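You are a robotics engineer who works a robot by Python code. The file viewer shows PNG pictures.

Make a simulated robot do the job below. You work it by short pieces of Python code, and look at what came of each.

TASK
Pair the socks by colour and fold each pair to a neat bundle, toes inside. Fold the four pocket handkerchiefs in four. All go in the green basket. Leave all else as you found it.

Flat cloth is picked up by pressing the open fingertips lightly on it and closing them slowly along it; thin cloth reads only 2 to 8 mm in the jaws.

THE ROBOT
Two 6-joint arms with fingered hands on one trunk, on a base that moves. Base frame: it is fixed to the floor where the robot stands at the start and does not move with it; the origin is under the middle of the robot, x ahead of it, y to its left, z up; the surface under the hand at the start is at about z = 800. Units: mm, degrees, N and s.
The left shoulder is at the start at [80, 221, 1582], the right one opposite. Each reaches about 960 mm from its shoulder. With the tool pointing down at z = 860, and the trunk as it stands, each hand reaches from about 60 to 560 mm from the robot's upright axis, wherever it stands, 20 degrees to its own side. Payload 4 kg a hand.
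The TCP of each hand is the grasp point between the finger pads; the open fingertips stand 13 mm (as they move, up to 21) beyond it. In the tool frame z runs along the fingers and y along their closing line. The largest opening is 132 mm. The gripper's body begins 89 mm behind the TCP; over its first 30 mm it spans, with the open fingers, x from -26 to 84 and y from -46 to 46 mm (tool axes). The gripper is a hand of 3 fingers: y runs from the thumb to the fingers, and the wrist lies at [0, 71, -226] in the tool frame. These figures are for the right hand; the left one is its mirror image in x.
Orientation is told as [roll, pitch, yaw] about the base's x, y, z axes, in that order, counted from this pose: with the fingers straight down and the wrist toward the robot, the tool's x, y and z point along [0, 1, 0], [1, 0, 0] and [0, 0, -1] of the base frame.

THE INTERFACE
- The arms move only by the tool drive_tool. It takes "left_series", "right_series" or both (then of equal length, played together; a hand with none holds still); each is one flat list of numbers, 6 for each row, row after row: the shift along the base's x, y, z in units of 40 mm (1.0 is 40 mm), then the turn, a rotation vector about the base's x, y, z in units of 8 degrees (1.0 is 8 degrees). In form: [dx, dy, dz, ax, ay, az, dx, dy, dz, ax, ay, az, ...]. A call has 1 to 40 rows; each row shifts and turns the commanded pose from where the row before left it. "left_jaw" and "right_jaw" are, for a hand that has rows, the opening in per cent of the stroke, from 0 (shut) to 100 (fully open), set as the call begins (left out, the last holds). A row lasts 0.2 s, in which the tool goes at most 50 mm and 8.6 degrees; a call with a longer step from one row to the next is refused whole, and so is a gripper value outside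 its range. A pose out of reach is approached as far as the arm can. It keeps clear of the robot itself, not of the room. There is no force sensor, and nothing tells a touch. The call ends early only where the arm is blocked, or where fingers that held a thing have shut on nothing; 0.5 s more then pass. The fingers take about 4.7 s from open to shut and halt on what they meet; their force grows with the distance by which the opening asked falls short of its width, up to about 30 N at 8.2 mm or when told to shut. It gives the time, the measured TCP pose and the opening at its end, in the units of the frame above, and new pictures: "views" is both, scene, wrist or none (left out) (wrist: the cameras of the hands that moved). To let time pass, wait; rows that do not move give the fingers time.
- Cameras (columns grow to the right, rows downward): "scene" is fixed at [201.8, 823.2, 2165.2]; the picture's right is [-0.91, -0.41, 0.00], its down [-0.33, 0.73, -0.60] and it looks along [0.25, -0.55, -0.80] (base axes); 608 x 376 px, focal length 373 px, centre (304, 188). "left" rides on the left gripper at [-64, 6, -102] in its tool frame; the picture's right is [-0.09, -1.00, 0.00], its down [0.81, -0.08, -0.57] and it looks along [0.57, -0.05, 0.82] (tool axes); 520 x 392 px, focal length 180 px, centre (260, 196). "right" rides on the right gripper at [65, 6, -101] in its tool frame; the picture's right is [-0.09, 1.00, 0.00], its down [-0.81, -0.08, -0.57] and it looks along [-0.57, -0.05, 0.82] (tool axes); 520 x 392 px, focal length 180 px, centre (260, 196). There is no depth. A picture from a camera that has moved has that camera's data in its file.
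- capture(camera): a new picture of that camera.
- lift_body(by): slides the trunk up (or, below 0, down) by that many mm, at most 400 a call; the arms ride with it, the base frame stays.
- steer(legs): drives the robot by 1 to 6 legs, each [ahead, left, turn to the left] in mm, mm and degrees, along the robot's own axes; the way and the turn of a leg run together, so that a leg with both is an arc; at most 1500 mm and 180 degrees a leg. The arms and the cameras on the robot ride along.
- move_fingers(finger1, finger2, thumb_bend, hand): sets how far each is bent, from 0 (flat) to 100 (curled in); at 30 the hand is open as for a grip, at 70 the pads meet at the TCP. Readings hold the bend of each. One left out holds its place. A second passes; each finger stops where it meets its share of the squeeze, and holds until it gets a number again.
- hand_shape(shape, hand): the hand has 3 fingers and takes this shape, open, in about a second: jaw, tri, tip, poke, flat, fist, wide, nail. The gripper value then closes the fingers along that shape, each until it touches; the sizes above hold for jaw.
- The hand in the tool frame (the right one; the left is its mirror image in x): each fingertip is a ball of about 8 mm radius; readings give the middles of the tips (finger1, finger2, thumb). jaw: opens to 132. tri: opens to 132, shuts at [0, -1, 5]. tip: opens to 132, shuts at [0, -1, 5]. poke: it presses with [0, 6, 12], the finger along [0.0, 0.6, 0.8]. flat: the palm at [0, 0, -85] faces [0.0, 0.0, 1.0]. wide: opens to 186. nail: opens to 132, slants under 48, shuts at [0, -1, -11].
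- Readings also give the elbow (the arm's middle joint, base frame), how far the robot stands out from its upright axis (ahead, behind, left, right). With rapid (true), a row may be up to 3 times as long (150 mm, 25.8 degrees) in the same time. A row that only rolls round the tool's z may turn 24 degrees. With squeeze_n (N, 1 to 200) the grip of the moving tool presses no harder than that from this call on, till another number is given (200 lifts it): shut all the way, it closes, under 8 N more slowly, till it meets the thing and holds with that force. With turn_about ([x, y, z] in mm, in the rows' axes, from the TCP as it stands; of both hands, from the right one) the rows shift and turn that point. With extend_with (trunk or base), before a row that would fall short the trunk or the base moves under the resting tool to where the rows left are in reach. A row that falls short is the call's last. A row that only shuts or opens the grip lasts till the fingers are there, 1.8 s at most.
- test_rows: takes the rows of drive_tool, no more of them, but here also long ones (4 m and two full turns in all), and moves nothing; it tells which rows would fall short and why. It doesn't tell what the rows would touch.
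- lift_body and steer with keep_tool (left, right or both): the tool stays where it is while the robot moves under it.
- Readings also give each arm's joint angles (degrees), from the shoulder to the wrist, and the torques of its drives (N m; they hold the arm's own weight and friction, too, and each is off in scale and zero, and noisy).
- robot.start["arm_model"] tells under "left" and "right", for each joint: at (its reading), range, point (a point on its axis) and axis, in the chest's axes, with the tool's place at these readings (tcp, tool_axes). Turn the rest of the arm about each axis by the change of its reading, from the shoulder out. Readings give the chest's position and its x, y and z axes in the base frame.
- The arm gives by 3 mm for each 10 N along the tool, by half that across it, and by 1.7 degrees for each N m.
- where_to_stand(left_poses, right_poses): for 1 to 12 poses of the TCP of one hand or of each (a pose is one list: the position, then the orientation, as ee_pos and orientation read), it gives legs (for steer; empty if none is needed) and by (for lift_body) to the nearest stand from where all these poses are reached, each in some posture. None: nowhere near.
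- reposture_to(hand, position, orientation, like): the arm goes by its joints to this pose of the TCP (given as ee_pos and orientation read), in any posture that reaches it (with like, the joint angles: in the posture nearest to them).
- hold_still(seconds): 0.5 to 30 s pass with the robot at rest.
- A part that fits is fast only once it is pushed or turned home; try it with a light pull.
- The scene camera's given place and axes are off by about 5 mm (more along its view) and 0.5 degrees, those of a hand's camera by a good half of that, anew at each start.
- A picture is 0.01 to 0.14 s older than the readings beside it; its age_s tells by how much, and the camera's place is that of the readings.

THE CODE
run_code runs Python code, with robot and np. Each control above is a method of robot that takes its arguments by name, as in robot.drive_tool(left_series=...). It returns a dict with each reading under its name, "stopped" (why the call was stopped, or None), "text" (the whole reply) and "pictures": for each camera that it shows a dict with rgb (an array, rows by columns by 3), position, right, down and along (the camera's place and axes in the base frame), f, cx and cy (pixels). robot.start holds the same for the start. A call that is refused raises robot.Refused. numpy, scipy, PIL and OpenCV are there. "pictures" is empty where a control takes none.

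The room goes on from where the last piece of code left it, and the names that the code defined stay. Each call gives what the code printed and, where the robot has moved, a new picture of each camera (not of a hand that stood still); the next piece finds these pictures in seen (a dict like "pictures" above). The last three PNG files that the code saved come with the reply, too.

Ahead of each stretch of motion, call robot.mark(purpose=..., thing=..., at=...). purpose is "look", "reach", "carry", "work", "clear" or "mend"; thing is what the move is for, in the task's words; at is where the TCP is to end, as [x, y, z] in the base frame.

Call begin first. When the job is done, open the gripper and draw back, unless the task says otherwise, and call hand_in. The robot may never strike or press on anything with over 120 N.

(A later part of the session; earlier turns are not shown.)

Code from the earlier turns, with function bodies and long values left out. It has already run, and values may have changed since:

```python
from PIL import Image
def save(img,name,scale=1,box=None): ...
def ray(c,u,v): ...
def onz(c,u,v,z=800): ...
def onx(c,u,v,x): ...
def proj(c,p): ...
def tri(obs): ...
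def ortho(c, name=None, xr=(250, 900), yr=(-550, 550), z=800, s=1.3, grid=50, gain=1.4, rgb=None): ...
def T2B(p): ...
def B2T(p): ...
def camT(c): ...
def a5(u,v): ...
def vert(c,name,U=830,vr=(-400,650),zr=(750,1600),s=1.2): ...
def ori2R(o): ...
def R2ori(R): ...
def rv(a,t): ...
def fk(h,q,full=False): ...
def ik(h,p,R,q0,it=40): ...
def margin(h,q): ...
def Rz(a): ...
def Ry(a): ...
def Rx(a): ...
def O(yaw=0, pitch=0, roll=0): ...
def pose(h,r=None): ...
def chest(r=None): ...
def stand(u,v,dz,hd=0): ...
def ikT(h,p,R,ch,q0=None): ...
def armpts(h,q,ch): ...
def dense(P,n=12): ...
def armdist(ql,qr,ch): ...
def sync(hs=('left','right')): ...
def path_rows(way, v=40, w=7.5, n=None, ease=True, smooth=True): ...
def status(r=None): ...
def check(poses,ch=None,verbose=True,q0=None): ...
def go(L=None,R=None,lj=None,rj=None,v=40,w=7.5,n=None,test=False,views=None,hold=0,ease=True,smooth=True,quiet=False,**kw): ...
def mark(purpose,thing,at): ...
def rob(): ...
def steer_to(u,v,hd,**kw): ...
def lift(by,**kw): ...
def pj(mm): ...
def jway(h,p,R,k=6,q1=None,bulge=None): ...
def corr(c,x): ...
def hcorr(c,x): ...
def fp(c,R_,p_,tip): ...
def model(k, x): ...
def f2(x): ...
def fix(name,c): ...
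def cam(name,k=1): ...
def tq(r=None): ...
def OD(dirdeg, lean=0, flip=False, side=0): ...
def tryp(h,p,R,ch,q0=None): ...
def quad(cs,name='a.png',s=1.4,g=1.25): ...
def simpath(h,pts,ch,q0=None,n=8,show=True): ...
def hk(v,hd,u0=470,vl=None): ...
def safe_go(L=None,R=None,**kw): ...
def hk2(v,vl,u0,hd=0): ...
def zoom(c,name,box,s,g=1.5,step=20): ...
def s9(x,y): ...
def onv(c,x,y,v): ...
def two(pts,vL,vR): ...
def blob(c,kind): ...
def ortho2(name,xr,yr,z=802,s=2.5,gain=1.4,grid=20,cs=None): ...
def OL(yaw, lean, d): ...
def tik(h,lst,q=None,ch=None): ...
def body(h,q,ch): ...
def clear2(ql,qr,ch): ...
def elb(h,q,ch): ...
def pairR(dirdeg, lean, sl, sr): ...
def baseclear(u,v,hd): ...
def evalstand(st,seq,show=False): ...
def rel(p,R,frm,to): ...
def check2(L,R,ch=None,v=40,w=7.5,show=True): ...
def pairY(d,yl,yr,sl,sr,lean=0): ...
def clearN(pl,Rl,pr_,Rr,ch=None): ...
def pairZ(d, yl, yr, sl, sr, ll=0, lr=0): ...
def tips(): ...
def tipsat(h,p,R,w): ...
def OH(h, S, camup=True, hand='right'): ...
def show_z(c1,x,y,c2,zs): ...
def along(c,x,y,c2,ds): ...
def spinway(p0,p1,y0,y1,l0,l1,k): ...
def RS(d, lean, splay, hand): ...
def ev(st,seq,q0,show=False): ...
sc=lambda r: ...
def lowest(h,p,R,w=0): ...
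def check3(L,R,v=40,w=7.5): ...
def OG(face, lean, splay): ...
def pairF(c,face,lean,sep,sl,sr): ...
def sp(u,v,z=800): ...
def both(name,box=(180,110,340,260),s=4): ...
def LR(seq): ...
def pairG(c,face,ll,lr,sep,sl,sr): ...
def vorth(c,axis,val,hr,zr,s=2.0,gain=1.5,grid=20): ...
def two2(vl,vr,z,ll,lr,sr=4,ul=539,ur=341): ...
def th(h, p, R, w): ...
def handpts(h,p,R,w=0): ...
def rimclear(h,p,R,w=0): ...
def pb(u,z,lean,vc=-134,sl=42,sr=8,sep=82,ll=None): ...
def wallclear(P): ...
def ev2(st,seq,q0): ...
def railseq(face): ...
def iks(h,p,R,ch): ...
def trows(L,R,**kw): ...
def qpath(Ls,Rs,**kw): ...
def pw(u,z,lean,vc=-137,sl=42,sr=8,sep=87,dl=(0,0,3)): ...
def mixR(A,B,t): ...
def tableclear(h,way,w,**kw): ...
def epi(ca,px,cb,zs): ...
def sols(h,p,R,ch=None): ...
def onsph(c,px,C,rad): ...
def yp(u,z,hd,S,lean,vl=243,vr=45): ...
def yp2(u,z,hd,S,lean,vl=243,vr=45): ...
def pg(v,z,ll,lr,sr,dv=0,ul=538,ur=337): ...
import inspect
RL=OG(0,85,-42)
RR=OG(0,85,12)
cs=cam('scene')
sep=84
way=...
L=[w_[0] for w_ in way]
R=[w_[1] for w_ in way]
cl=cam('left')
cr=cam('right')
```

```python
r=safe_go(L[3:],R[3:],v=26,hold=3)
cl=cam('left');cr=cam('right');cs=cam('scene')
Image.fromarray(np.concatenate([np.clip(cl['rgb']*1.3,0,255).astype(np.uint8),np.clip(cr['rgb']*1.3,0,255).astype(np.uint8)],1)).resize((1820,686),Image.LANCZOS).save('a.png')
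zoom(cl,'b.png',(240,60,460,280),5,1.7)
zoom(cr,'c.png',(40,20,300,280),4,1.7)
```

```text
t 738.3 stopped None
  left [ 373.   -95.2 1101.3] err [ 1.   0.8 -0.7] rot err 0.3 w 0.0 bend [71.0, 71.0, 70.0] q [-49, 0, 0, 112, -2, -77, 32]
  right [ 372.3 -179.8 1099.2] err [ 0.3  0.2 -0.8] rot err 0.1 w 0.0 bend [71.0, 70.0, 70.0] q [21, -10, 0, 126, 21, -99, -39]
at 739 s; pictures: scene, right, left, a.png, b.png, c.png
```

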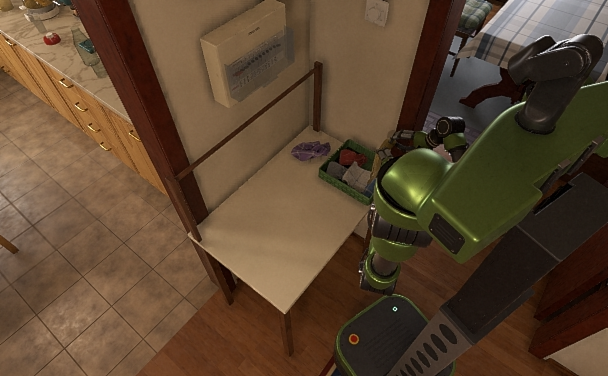

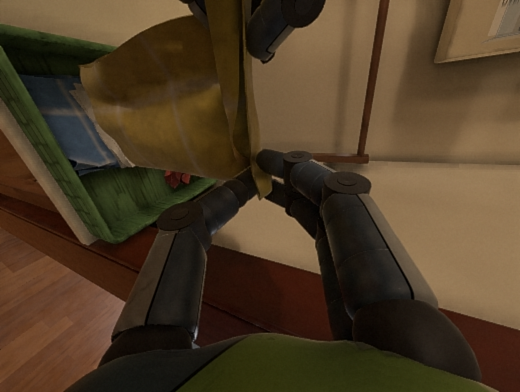

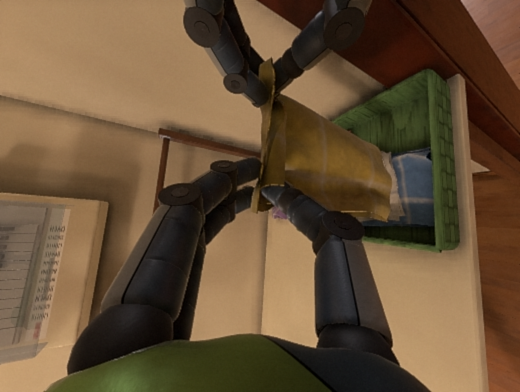

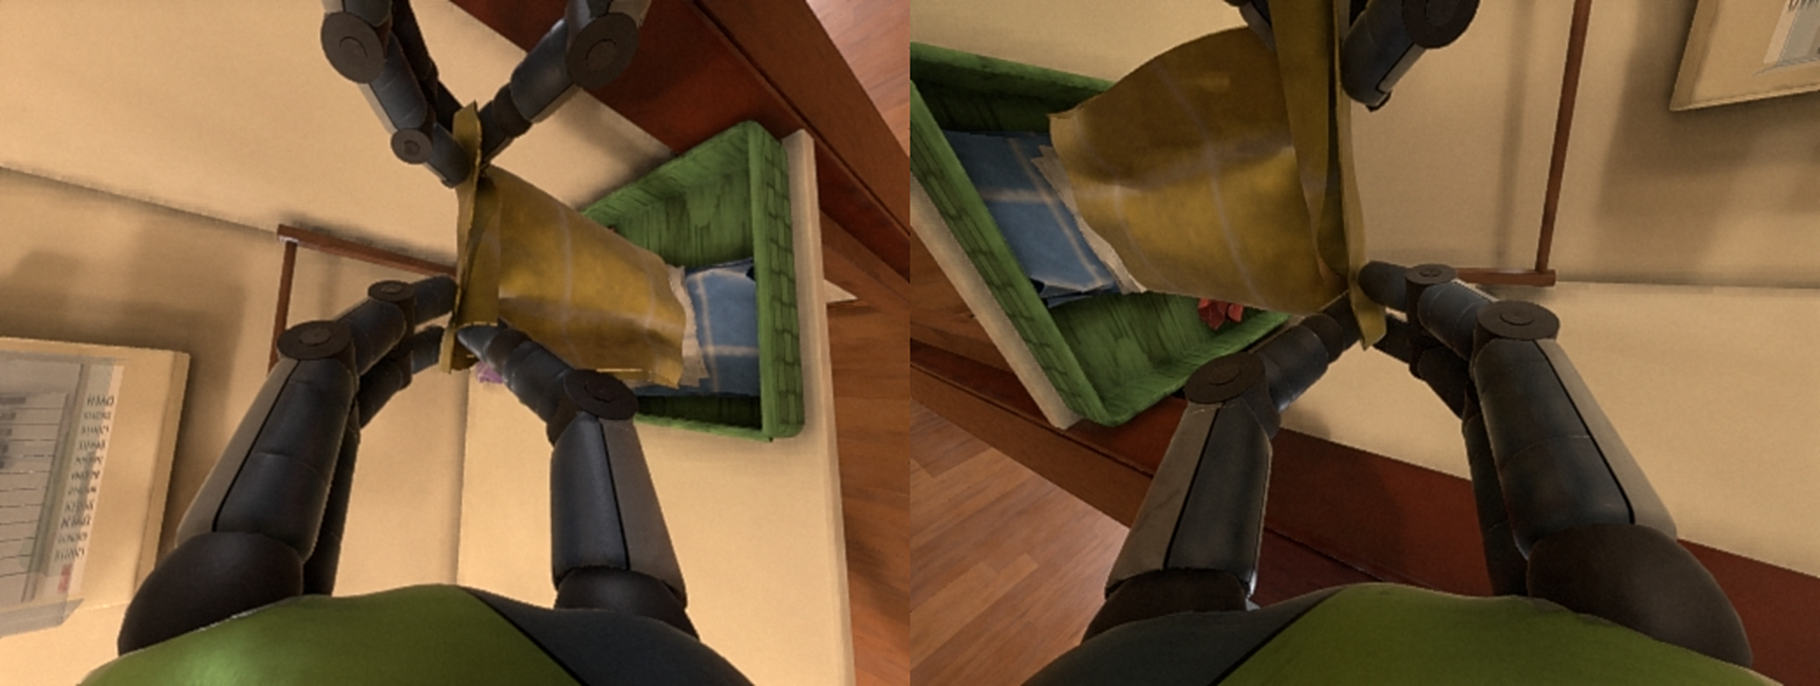

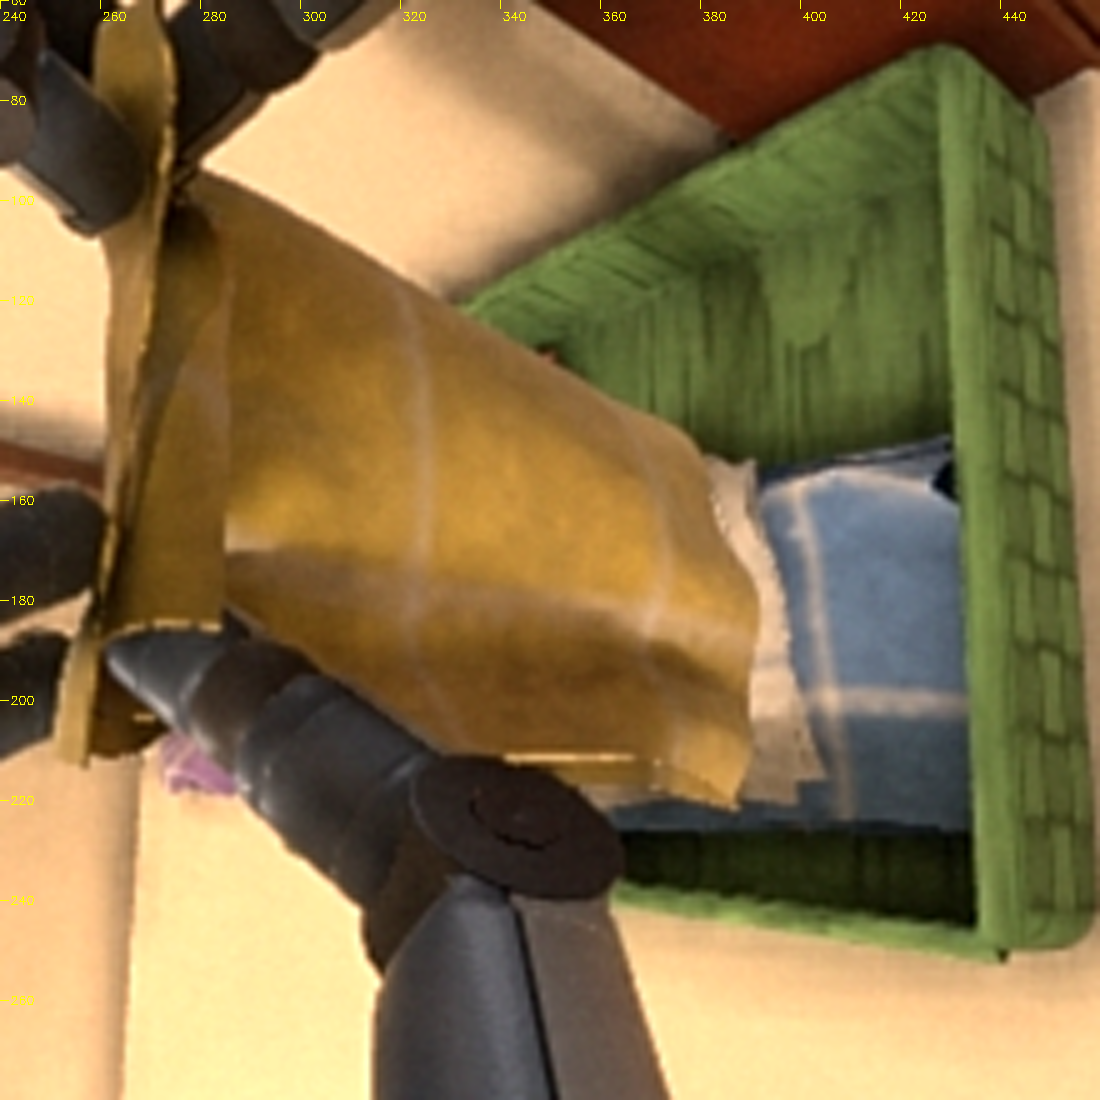

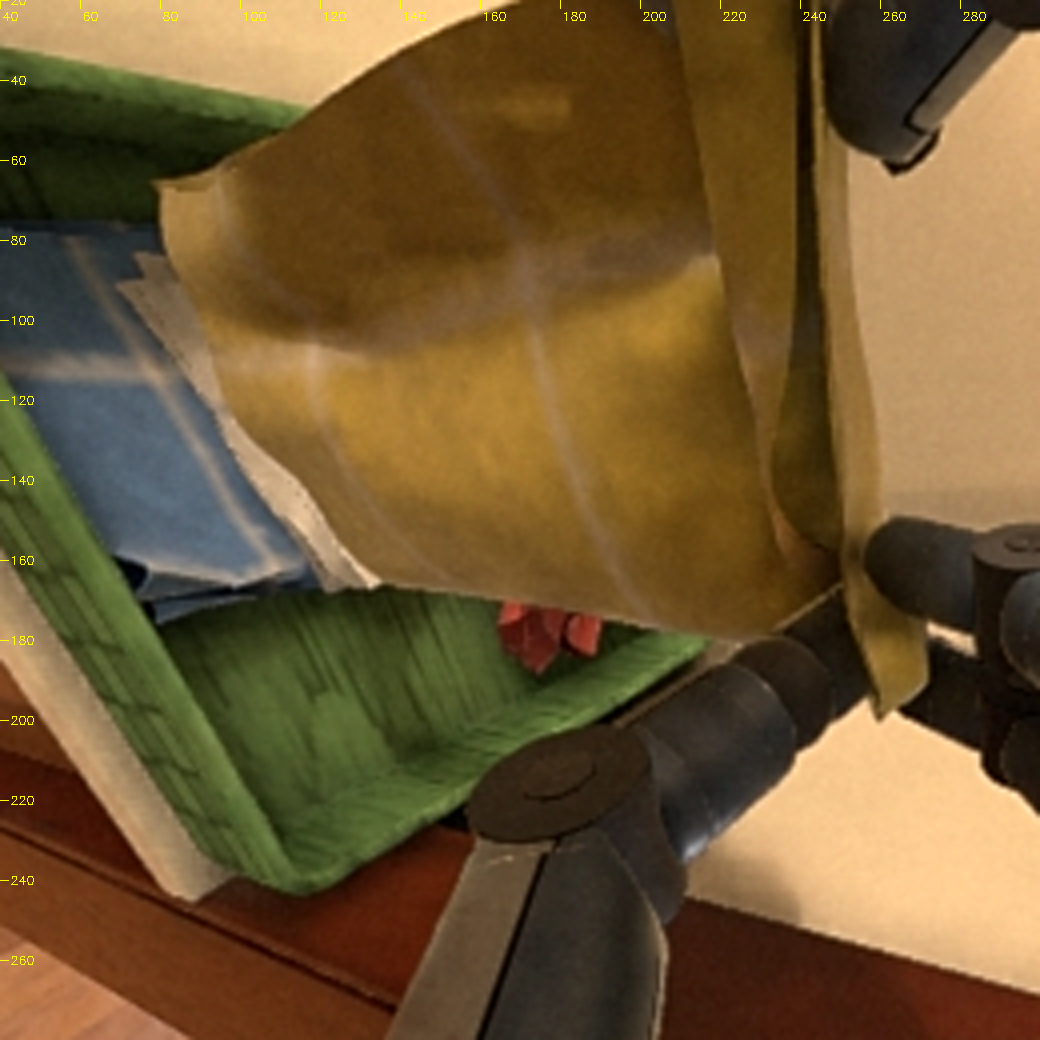

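```python
print('end left corner',tri([(cl,387.5,221.5),(cr,78.5,65.5)]))
print('end line',tri([(cl,391,187),(cr,93,111)]))
print('end tube',tri([(cl,380,150),(cr,134,166)]))
print('cross 38',tri([(cl,370,185),(cr,118,108)]))
print('cross mid',tri([(cl,322,177),(cr,172,92)]))
print('white corner',tri([(cl,405,216),(cr,69.5,91.5)]))
print('white corner2',tri([(cl,390,152),(cr,121,167.5)]))
print('blue cross',tri([(cl,406.5,200.5),(cr,77,112)]))
print('blue l',tri([(cl,410,223.5),(cr,57,78.5)]))
print('blue r',tri([(cl,400,157),(cr,108,162)]))
Image.fromarray(np.concatenate([vorth(cl,'u',395,(-240,-40),(840,1120),s=3),vorth(cr,'u',395,(-240,-40),(840,1120),s=3)],1)).save('a.png')
zoom(cs,'c.png',(300,120,400,220),9)
```

```text
end left corner (array([403.48567376, -81.48627424, 884.52021952]), [np.float64(1.08053303126043), np.float64(1.080533031260321)])
end line (array([ 389.05912522, -125.08263617,  902.72404694]), [np.float64(1.022700986739377), np.float64(1.0227009867392285)])
end tube (array([ 437.12759004, -203.62454183,  842.40514435]), [np.float64(2.0060253493672926), np.float64(2.006025349367145)])
cross 38 (array([ 398.93356369, -125.00028593,  930.30925585]), [np.float64(1.0138873143473315), np.float64(1.0138873143473544)])
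cross mid (array([ 394.38348519, -120.24609397, 1016.88371328]), [np.float64(0.85923057834482), np.float64(0.8592305783449453)])
white corner (array([424.52049663, -94.56142932, 792.16389148]), [np.float64(0.9356615365290963), np.float64(0.9356615365291022)])
white corner2 (array([ 433.00342638, -205.35297182,  816.30017888]), [np.float64(0.23426951484452282), np.float64(0.23426951484440658)])
blue cross (array([ 419.28887919, -120.36477535,  797.49848542]), [np.float64(0.8638616161803659), np.float64(0.8638616161802634)])
blue l (array([412.21214707, -81.95852616, 805.73274872]), [np.float64(1.3328686248784063), np.float64(1.3328686248784771)])
blue r (array([ 418.48322639, -191.94042274,  816.48095266]), [np.float64(0.8976972600517132), np.float64(0.8976972600516735)])
at 739 s; pictures: a.png, c.png
```

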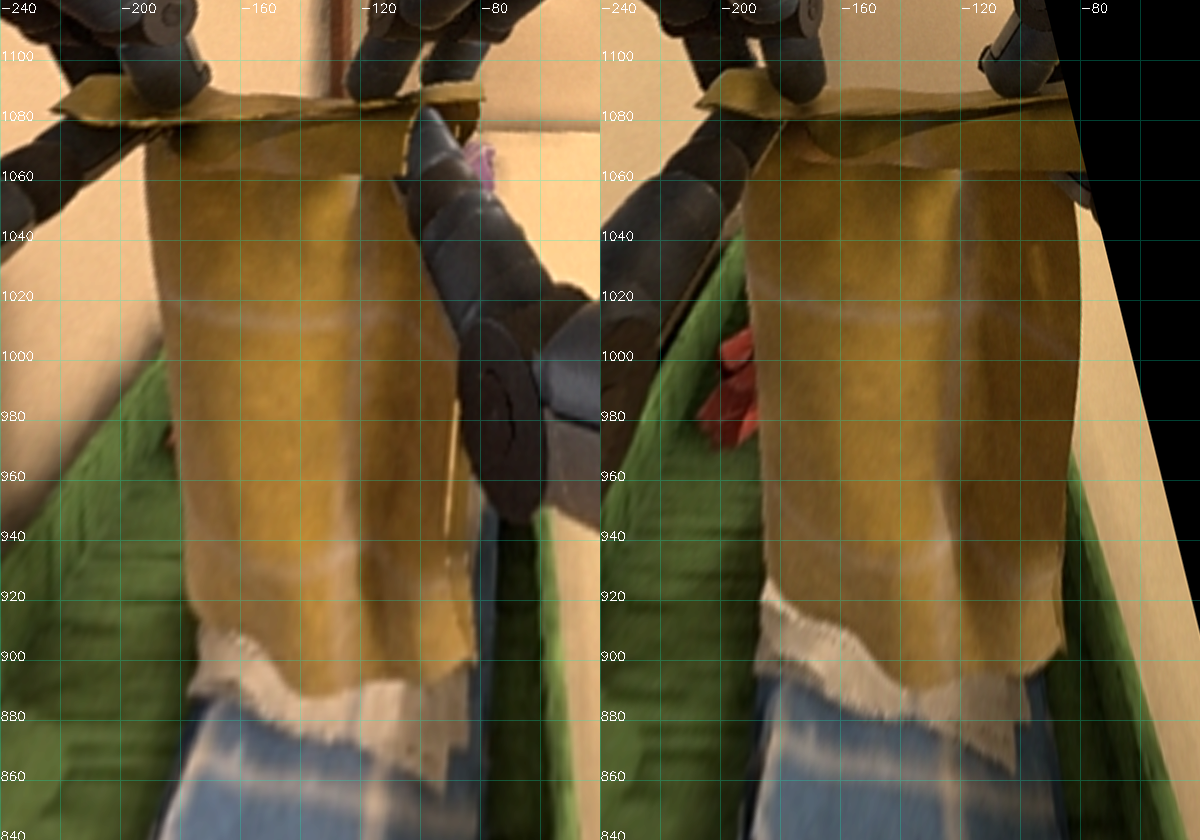

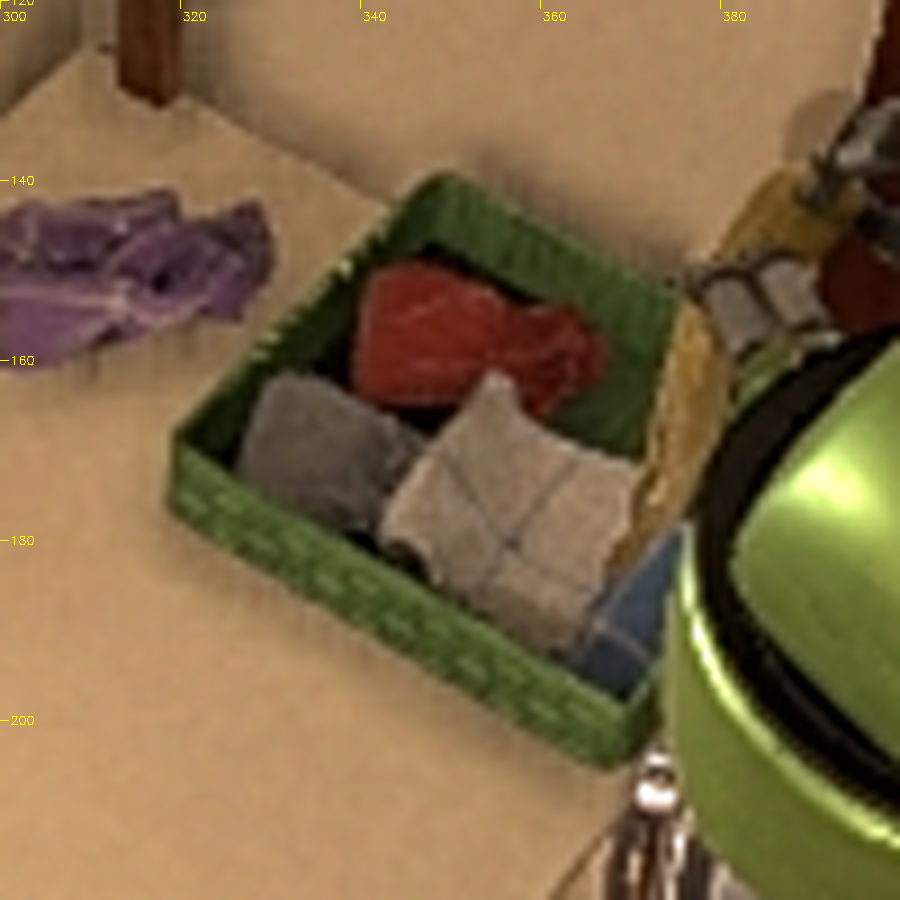

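```python
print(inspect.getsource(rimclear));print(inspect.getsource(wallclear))
def W(u,z,lean,sl=42,sr=8,vc=-139,dl=(0,0,1)): return pw(u,z,lean,vc,sl,sr,84,dl)
down=[W(366,1030,66)]
lay=[W(375,1016,66),W(409,995,63),W(466,960,58),W(523,925,52),W(546,912,49)]
ret=[W(526,922,45),W(499,922,40),W(474,910,34,43,7),W(456,897,29,44,6)]
fin=[W(436,868,26,45,5),W(428,864,26,45,5),W(404,866,26,45,5),W(392,915,36,45,5)]
allw=down+lay+ret+fin
L=[w_[0] for w_ in allw];R=[w_[1] for w_ in allw]
print(rimclear('left',L,22),rimclear('right',R,22),wallclear('right',R,22))
go(L,R,v=45,test=True);
```

```text
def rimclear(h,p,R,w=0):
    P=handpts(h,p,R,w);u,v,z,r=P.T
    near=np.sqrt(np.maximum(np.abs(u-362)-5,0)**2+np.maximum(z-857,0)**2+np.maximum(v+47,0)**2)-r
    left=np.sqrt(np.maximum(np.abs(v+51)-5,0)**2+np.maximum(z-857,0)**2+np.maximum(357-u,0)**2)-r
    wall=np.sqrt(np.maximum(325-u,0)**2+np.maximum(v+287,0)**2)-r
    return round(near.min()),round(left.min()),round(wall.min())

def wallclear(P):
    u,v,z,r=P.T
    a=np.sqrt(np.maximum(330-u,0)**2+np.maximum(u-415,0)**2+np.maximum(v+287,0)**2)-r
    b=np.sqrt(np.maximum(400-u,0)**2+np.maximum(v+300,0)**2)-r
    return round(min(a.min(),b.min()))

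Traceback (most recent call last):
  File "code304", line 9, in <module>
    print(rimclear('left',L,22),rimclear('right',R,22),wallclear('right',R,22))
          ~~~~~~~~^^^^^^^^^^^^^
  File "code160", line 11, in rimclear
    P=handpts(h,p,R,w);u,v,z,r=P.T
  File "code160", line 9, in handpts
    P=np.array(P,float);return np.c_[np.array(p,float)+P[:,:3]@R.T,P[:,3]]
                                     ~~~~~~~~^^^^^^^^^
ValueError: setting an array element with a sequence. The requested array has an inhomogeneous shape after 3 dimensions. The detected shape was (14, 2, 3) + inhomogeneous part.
at 739 s; pictures: none, as the robot has not moved
```

```python
for a,b in allw: print(np.round(a[0]),rimclear('left',a[0],a[1],22),rimclear('right',b[0],b[1],22))
go(L,R,v=45,test=True);
```

```text
[ 366.  -97. 1031.] (127, 128, 169) (133, 182, 68)
[ 375.  -97. 1017.] (111, 112, 169) (117, 171, 63)
[409. -97. 996.] (88, 89, 169) (92, 155, 50)
[466. -97. 961.] (69, 59, 169) (69, 138, 13)
[523. -97. 926.] (91, 31, 169) (86, 125, 13)
[546. -97. 913.] (108, 22, 169) (103, 121, 13)
[526. -97. 923.] (93, 35, 169) (90, 125, 13)
[499. -97. 923.] (72, 41, 169) (72, 125, 13)
[474. -97. 911.] (49, 35, 169) (52, 118, 16)
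[456. -97. 898.] (32, 28, 169) (38, 112, 20)
[436. -97. 869.] (0, 4, 169) (7, 105, 24)
[428. -97. 865.] (-5, 1, 169) (0, 104, 24)
[404. -97. 867.] (-8, 10, 169) (-6, 104, 24)
[392. -97. 916.] (34, 42, 169) (36, 121, 25)
check rows 13 err {'left': np.float64(0.1), 'right': np.float64(0.1)} margin {'left': 40, 'right': 14} armdist 84 {'left': [-36, 8, 0, 78, 31, -68, 18], 'right': [11, 3, 0, 93, 2, -101, -31]}
every row is in reach
left fingertips at the last pose, as now bent (base frame): [[357.0, -200.0, 921.0], [371.0, -185.0, 908.0], [351.0, -188.0, 906.0]]
right fingertips at the last pose, as now bent (base frame): [[348.0, -259.0, 913.0], [345.0, -283.0, 911.0], [338.0, -269.0, 908.0]]
at 739 s; pictures: scene
```

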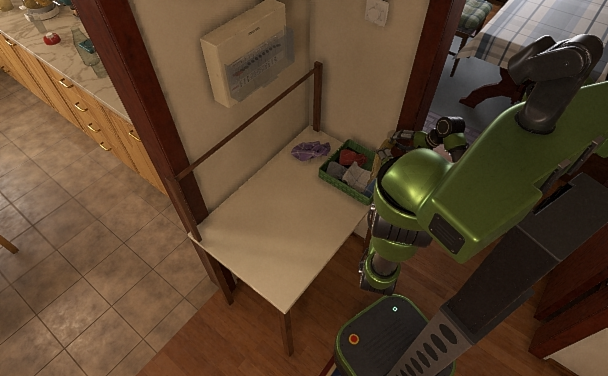

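```python
def W(u,z,lean,sl=42,sr=8,vc=-137,dl=(0,0,1)): return pw(u,z,lean,vc,sl,sr,84,dl)
down=[W(368,1034,66)]
mark('work','yellow handkerchief',(546,-95,912))
r=safe_go([down[0][0]],[down[0][1]],v=22,hold=1)
cl=cam('left');cr=cam('right')
zoom(cl,'b.png',(280,80,480,280),5,1.8)
zoom(cr,'c.png',(20,20,240,240),5,1.8)
```

```text
t 740.2 stopped None
  left [ 369.1  -94.4 1033.9] err [ 1.1  0.6 -1.1] rot err 0.3 w 0.0 bend [71.0, 71.0, 70.0] q [-49, -2, 0, 103, -3, -66, 33]
  right [ 369.2 -179.1 1032.8] err [ 1.2 -0.1 -1.2] rot err 0.2 w 0.0 bend [71.0, 70.0, 70.0] q [21, -13, 0, 118, 21, -88, -44]
at 740 s; pictures: scene, right, left, b.png, c.png
```

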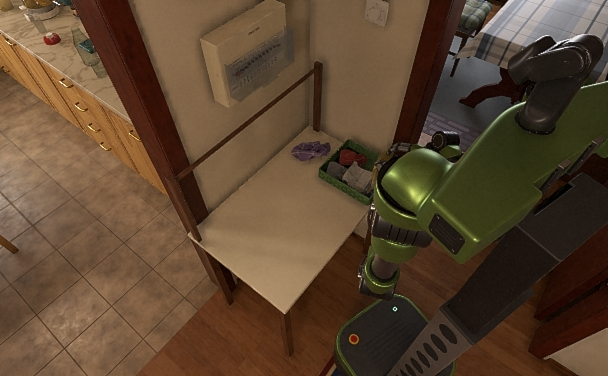

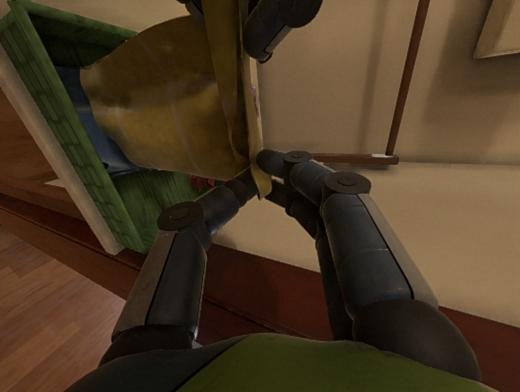

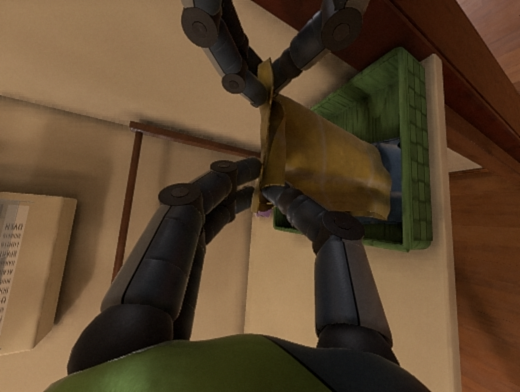

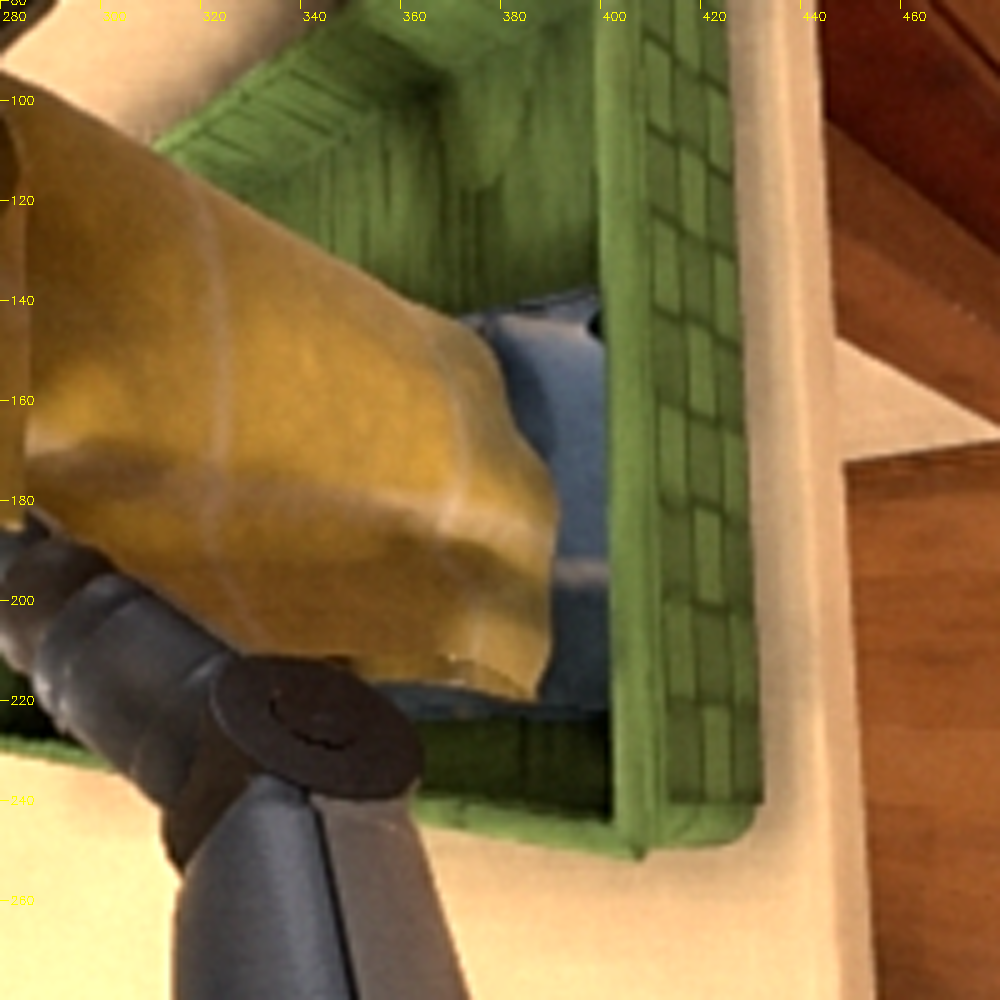

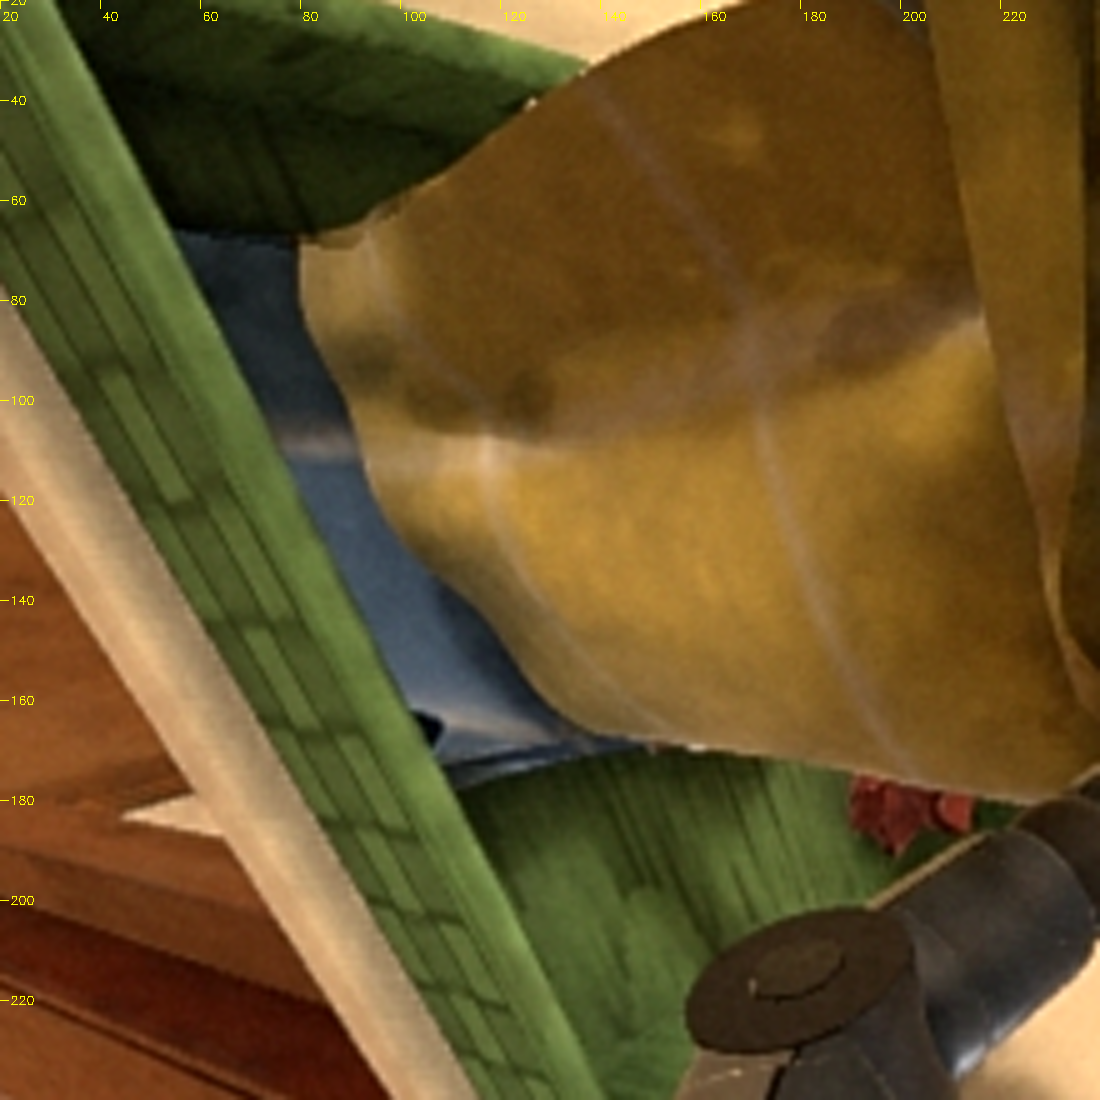

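```python
lay=[W(367,1022,66),W(376,1010,66),W(409,990,63),W(466,957,58),W(522,924,52),W(544,912,49)]
r=safe_go([w_[0] for w_ in lay],[w_[1] for w_ in lay],v=24,hold=2)
cl=cam('left');cr=cam('right');cs=cam('scene')
Image.fromarray(np.concatenate([np.clip(cl['rgb']*1.5,0,255).astype(np.uint8),np.clip(cr['rgb']*1.5,0,255).astype(np.uint8)],1)).resize((1820,686),Image.LANCZOS).save('a.png')
ortho2('b.png',(340,600),(-260,-30),z=822,s=3,cs=(cl,cr),gain=1.7)
zoom(cs,'c.png',(300,120,400,220),9)
```

```text
t 743.8 stopped None
  left [545.5 -94.7 910.8] err [ 1.5  0.3 -2.2] rot err 0.4 w 0.0 bend [71.0, 71.0, 70.0] q [-25, 20, 0, 59, 25, -59, 4]
  right [ 544.9 -179.5  911.4] err [ 0.9 -0.5 -0.6] rot err 0.1 w 0.0 bend [71.0, 70.0, 70.0] q [4, 18, 0, 69, 9, -81, -29]
at 744 s; pictures: scene, right, left, a.png, b.png, c.png
```

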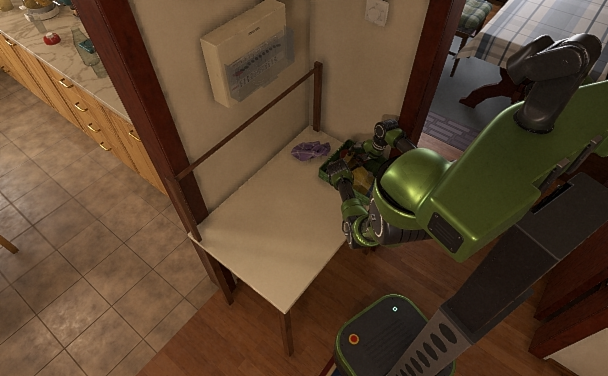

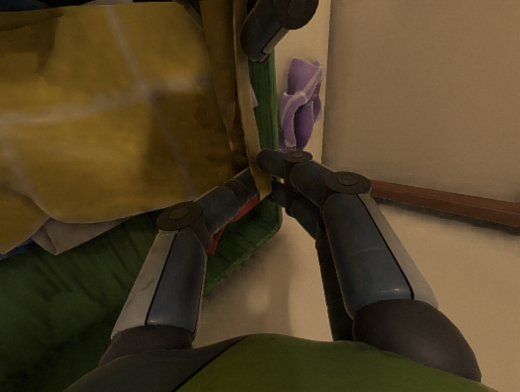

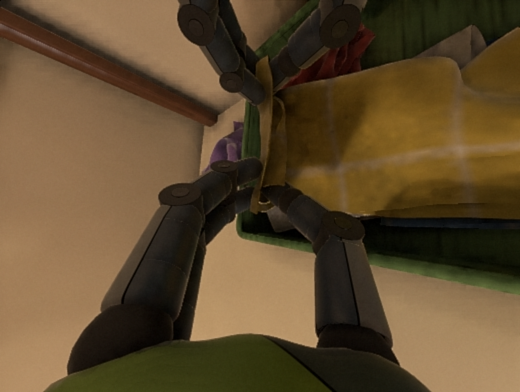

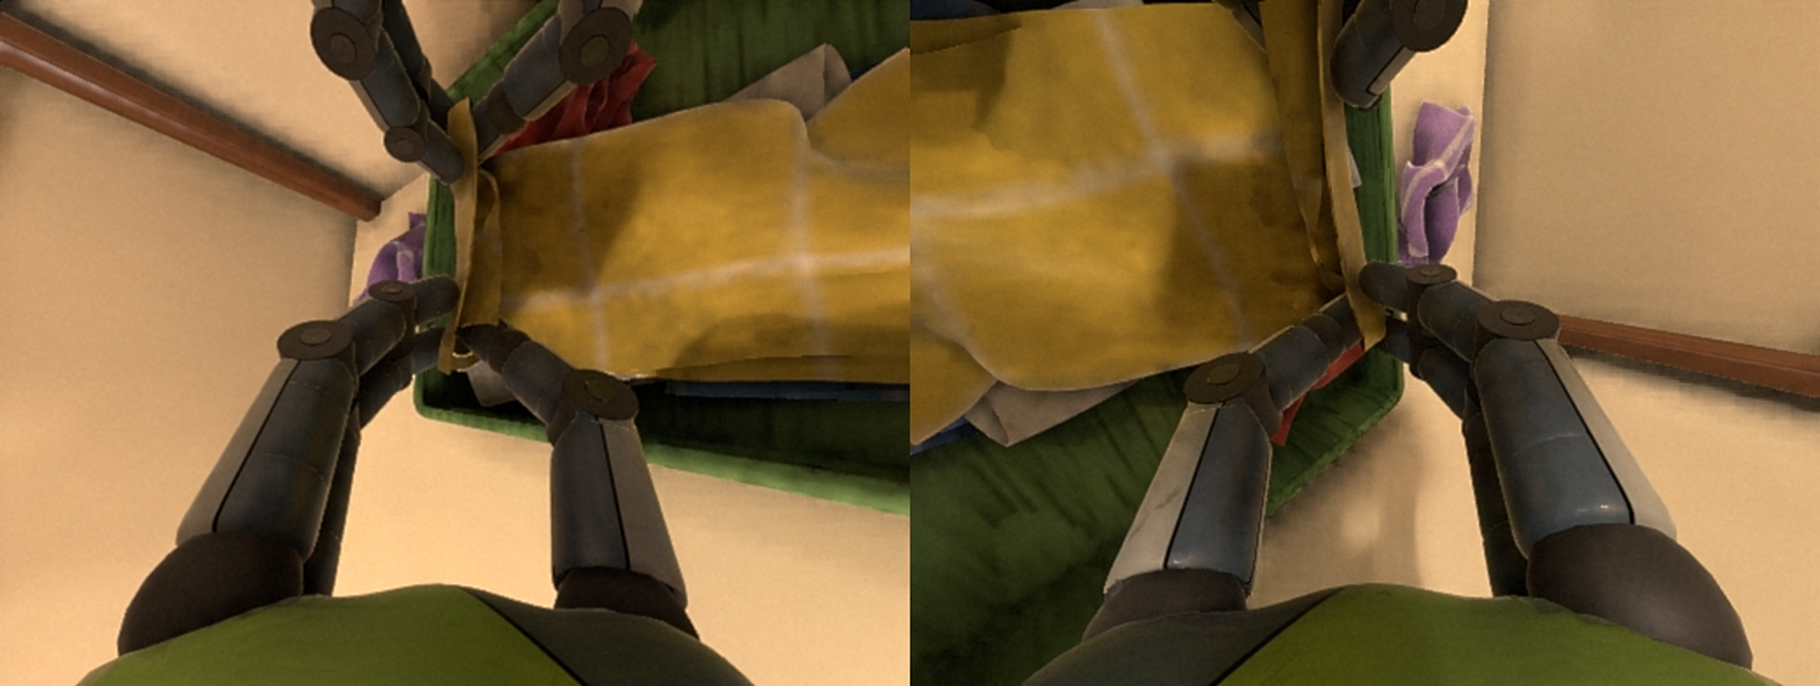

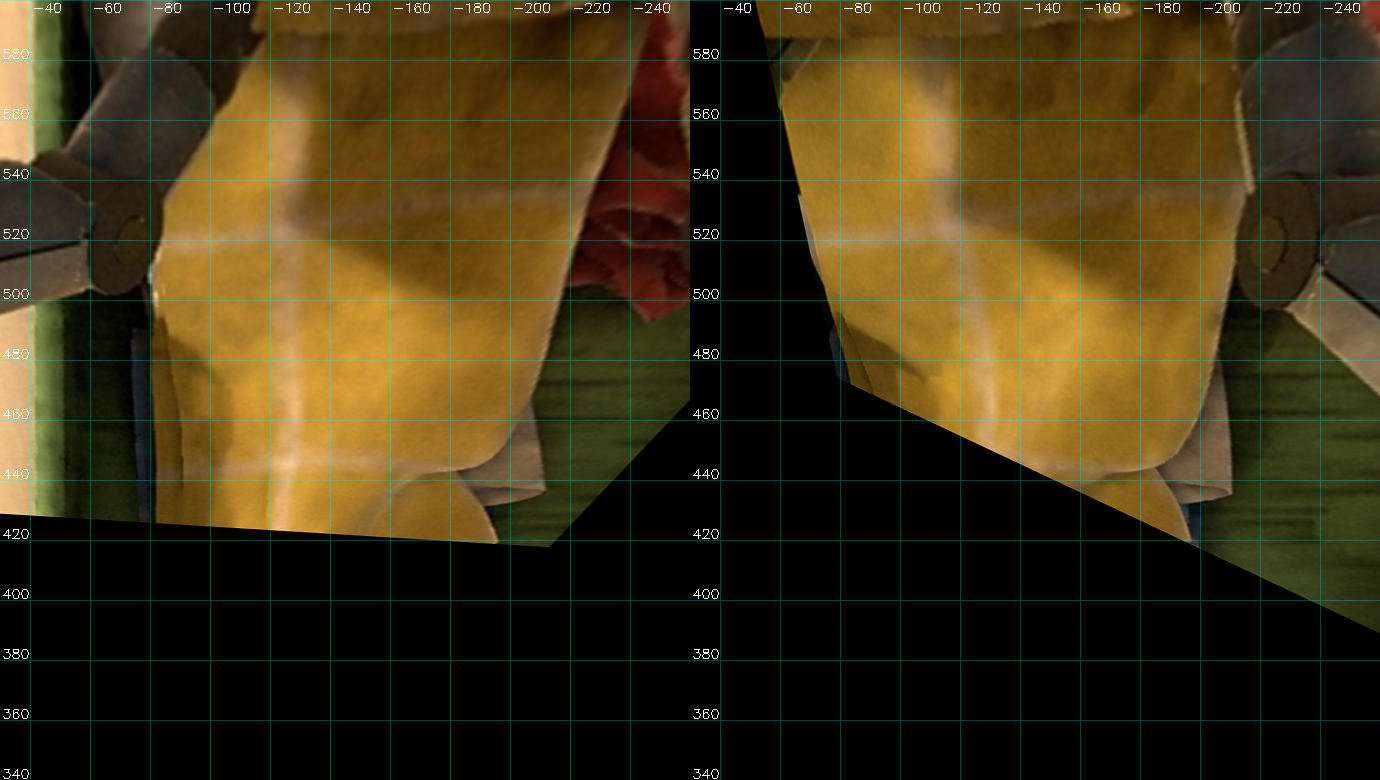

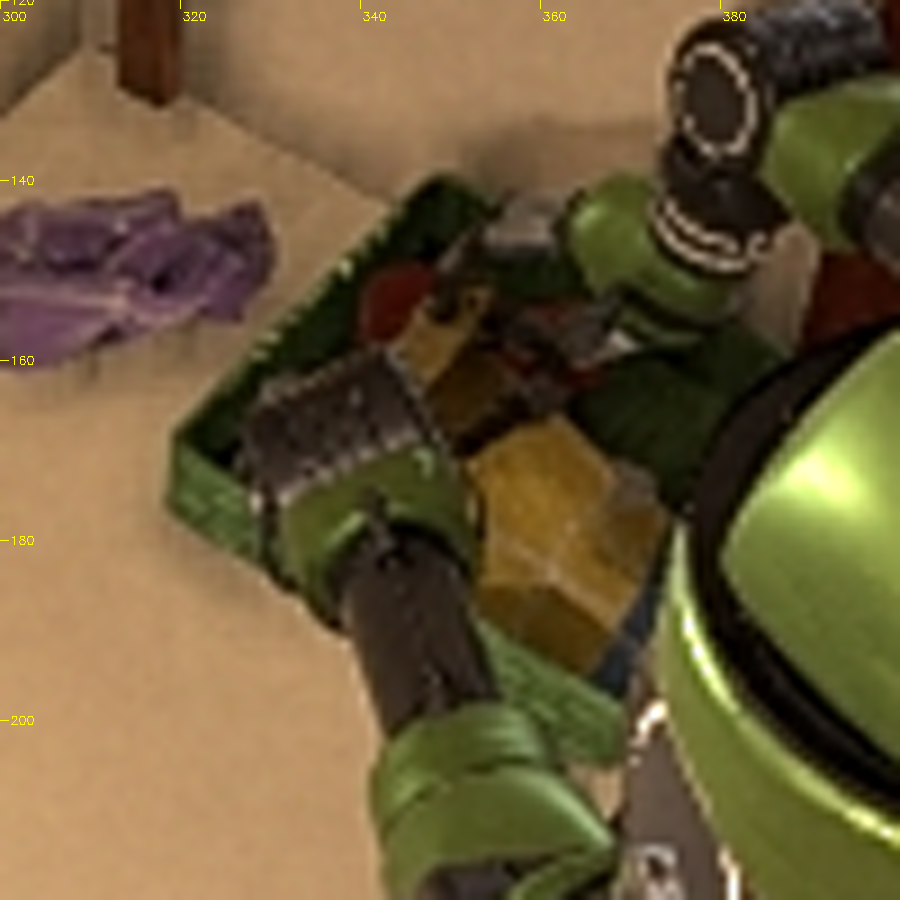

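```python
print('mid',tri([(cl,341,170),(cr,150,90)]))
print('dent',tri([(cl,461,83),(cr,48,214)]))
ret=[W(527,922,45),W(501,924,40),W(478,914,34,43,7),W(461,901,28,44,6)]
r=safe_go([w_[0] for w_ in ret],[w_[1] for w_ in ret],v=18,hold=2)
cl=cam('left');cr=cam('right');cs=cam('scene')
Image.fromarray(np.concatenate([np.clip(cl['rgb']*1.5,0,255).astype(np.uint8),np.clip(cr['rgb']*1.5,0,255).astype(np.uint8)],1)).resize((1820,686),Image.LANCZOS).save('a.png')
ortho2('b.png',(340,600),(-260,-30),z=822,s=3,cs=(cl,cr),gain=1.7)
zoom(cs,'c.png',(300,120,400,220),9)
```

```text
mid (array([ 518.31708746, -119.01254099,  839.12140134]), [np.float64(2.9649215607904695), np.float64(2.964921560790491)])
dent (array([ 440.47533623, -192.49328643,  787.7537043 ]), [np.float64(0.619191199997247), np.float64(0.6191911999972081)])
t 745.7 stopped None
  left [461.6 -94.9 900.5] err [ 0.6  0.1 -1.5] rot err 0.2 w 0.0 bend [72.0, 73.0, 71.0] q [-26, 17, 0, 65, 39, -74, 10]
  right [ 461.4 -179.5  901.2] err [ 0.4 -0.5  0.2] rot err 0.2 w 0.0 bend [71.0, 70.0, 70.0] q [4, 16, 0, 75, 0, -104, -25]
at 746 s; pictures: scene, right, left, a.png, b.png, c.png
```

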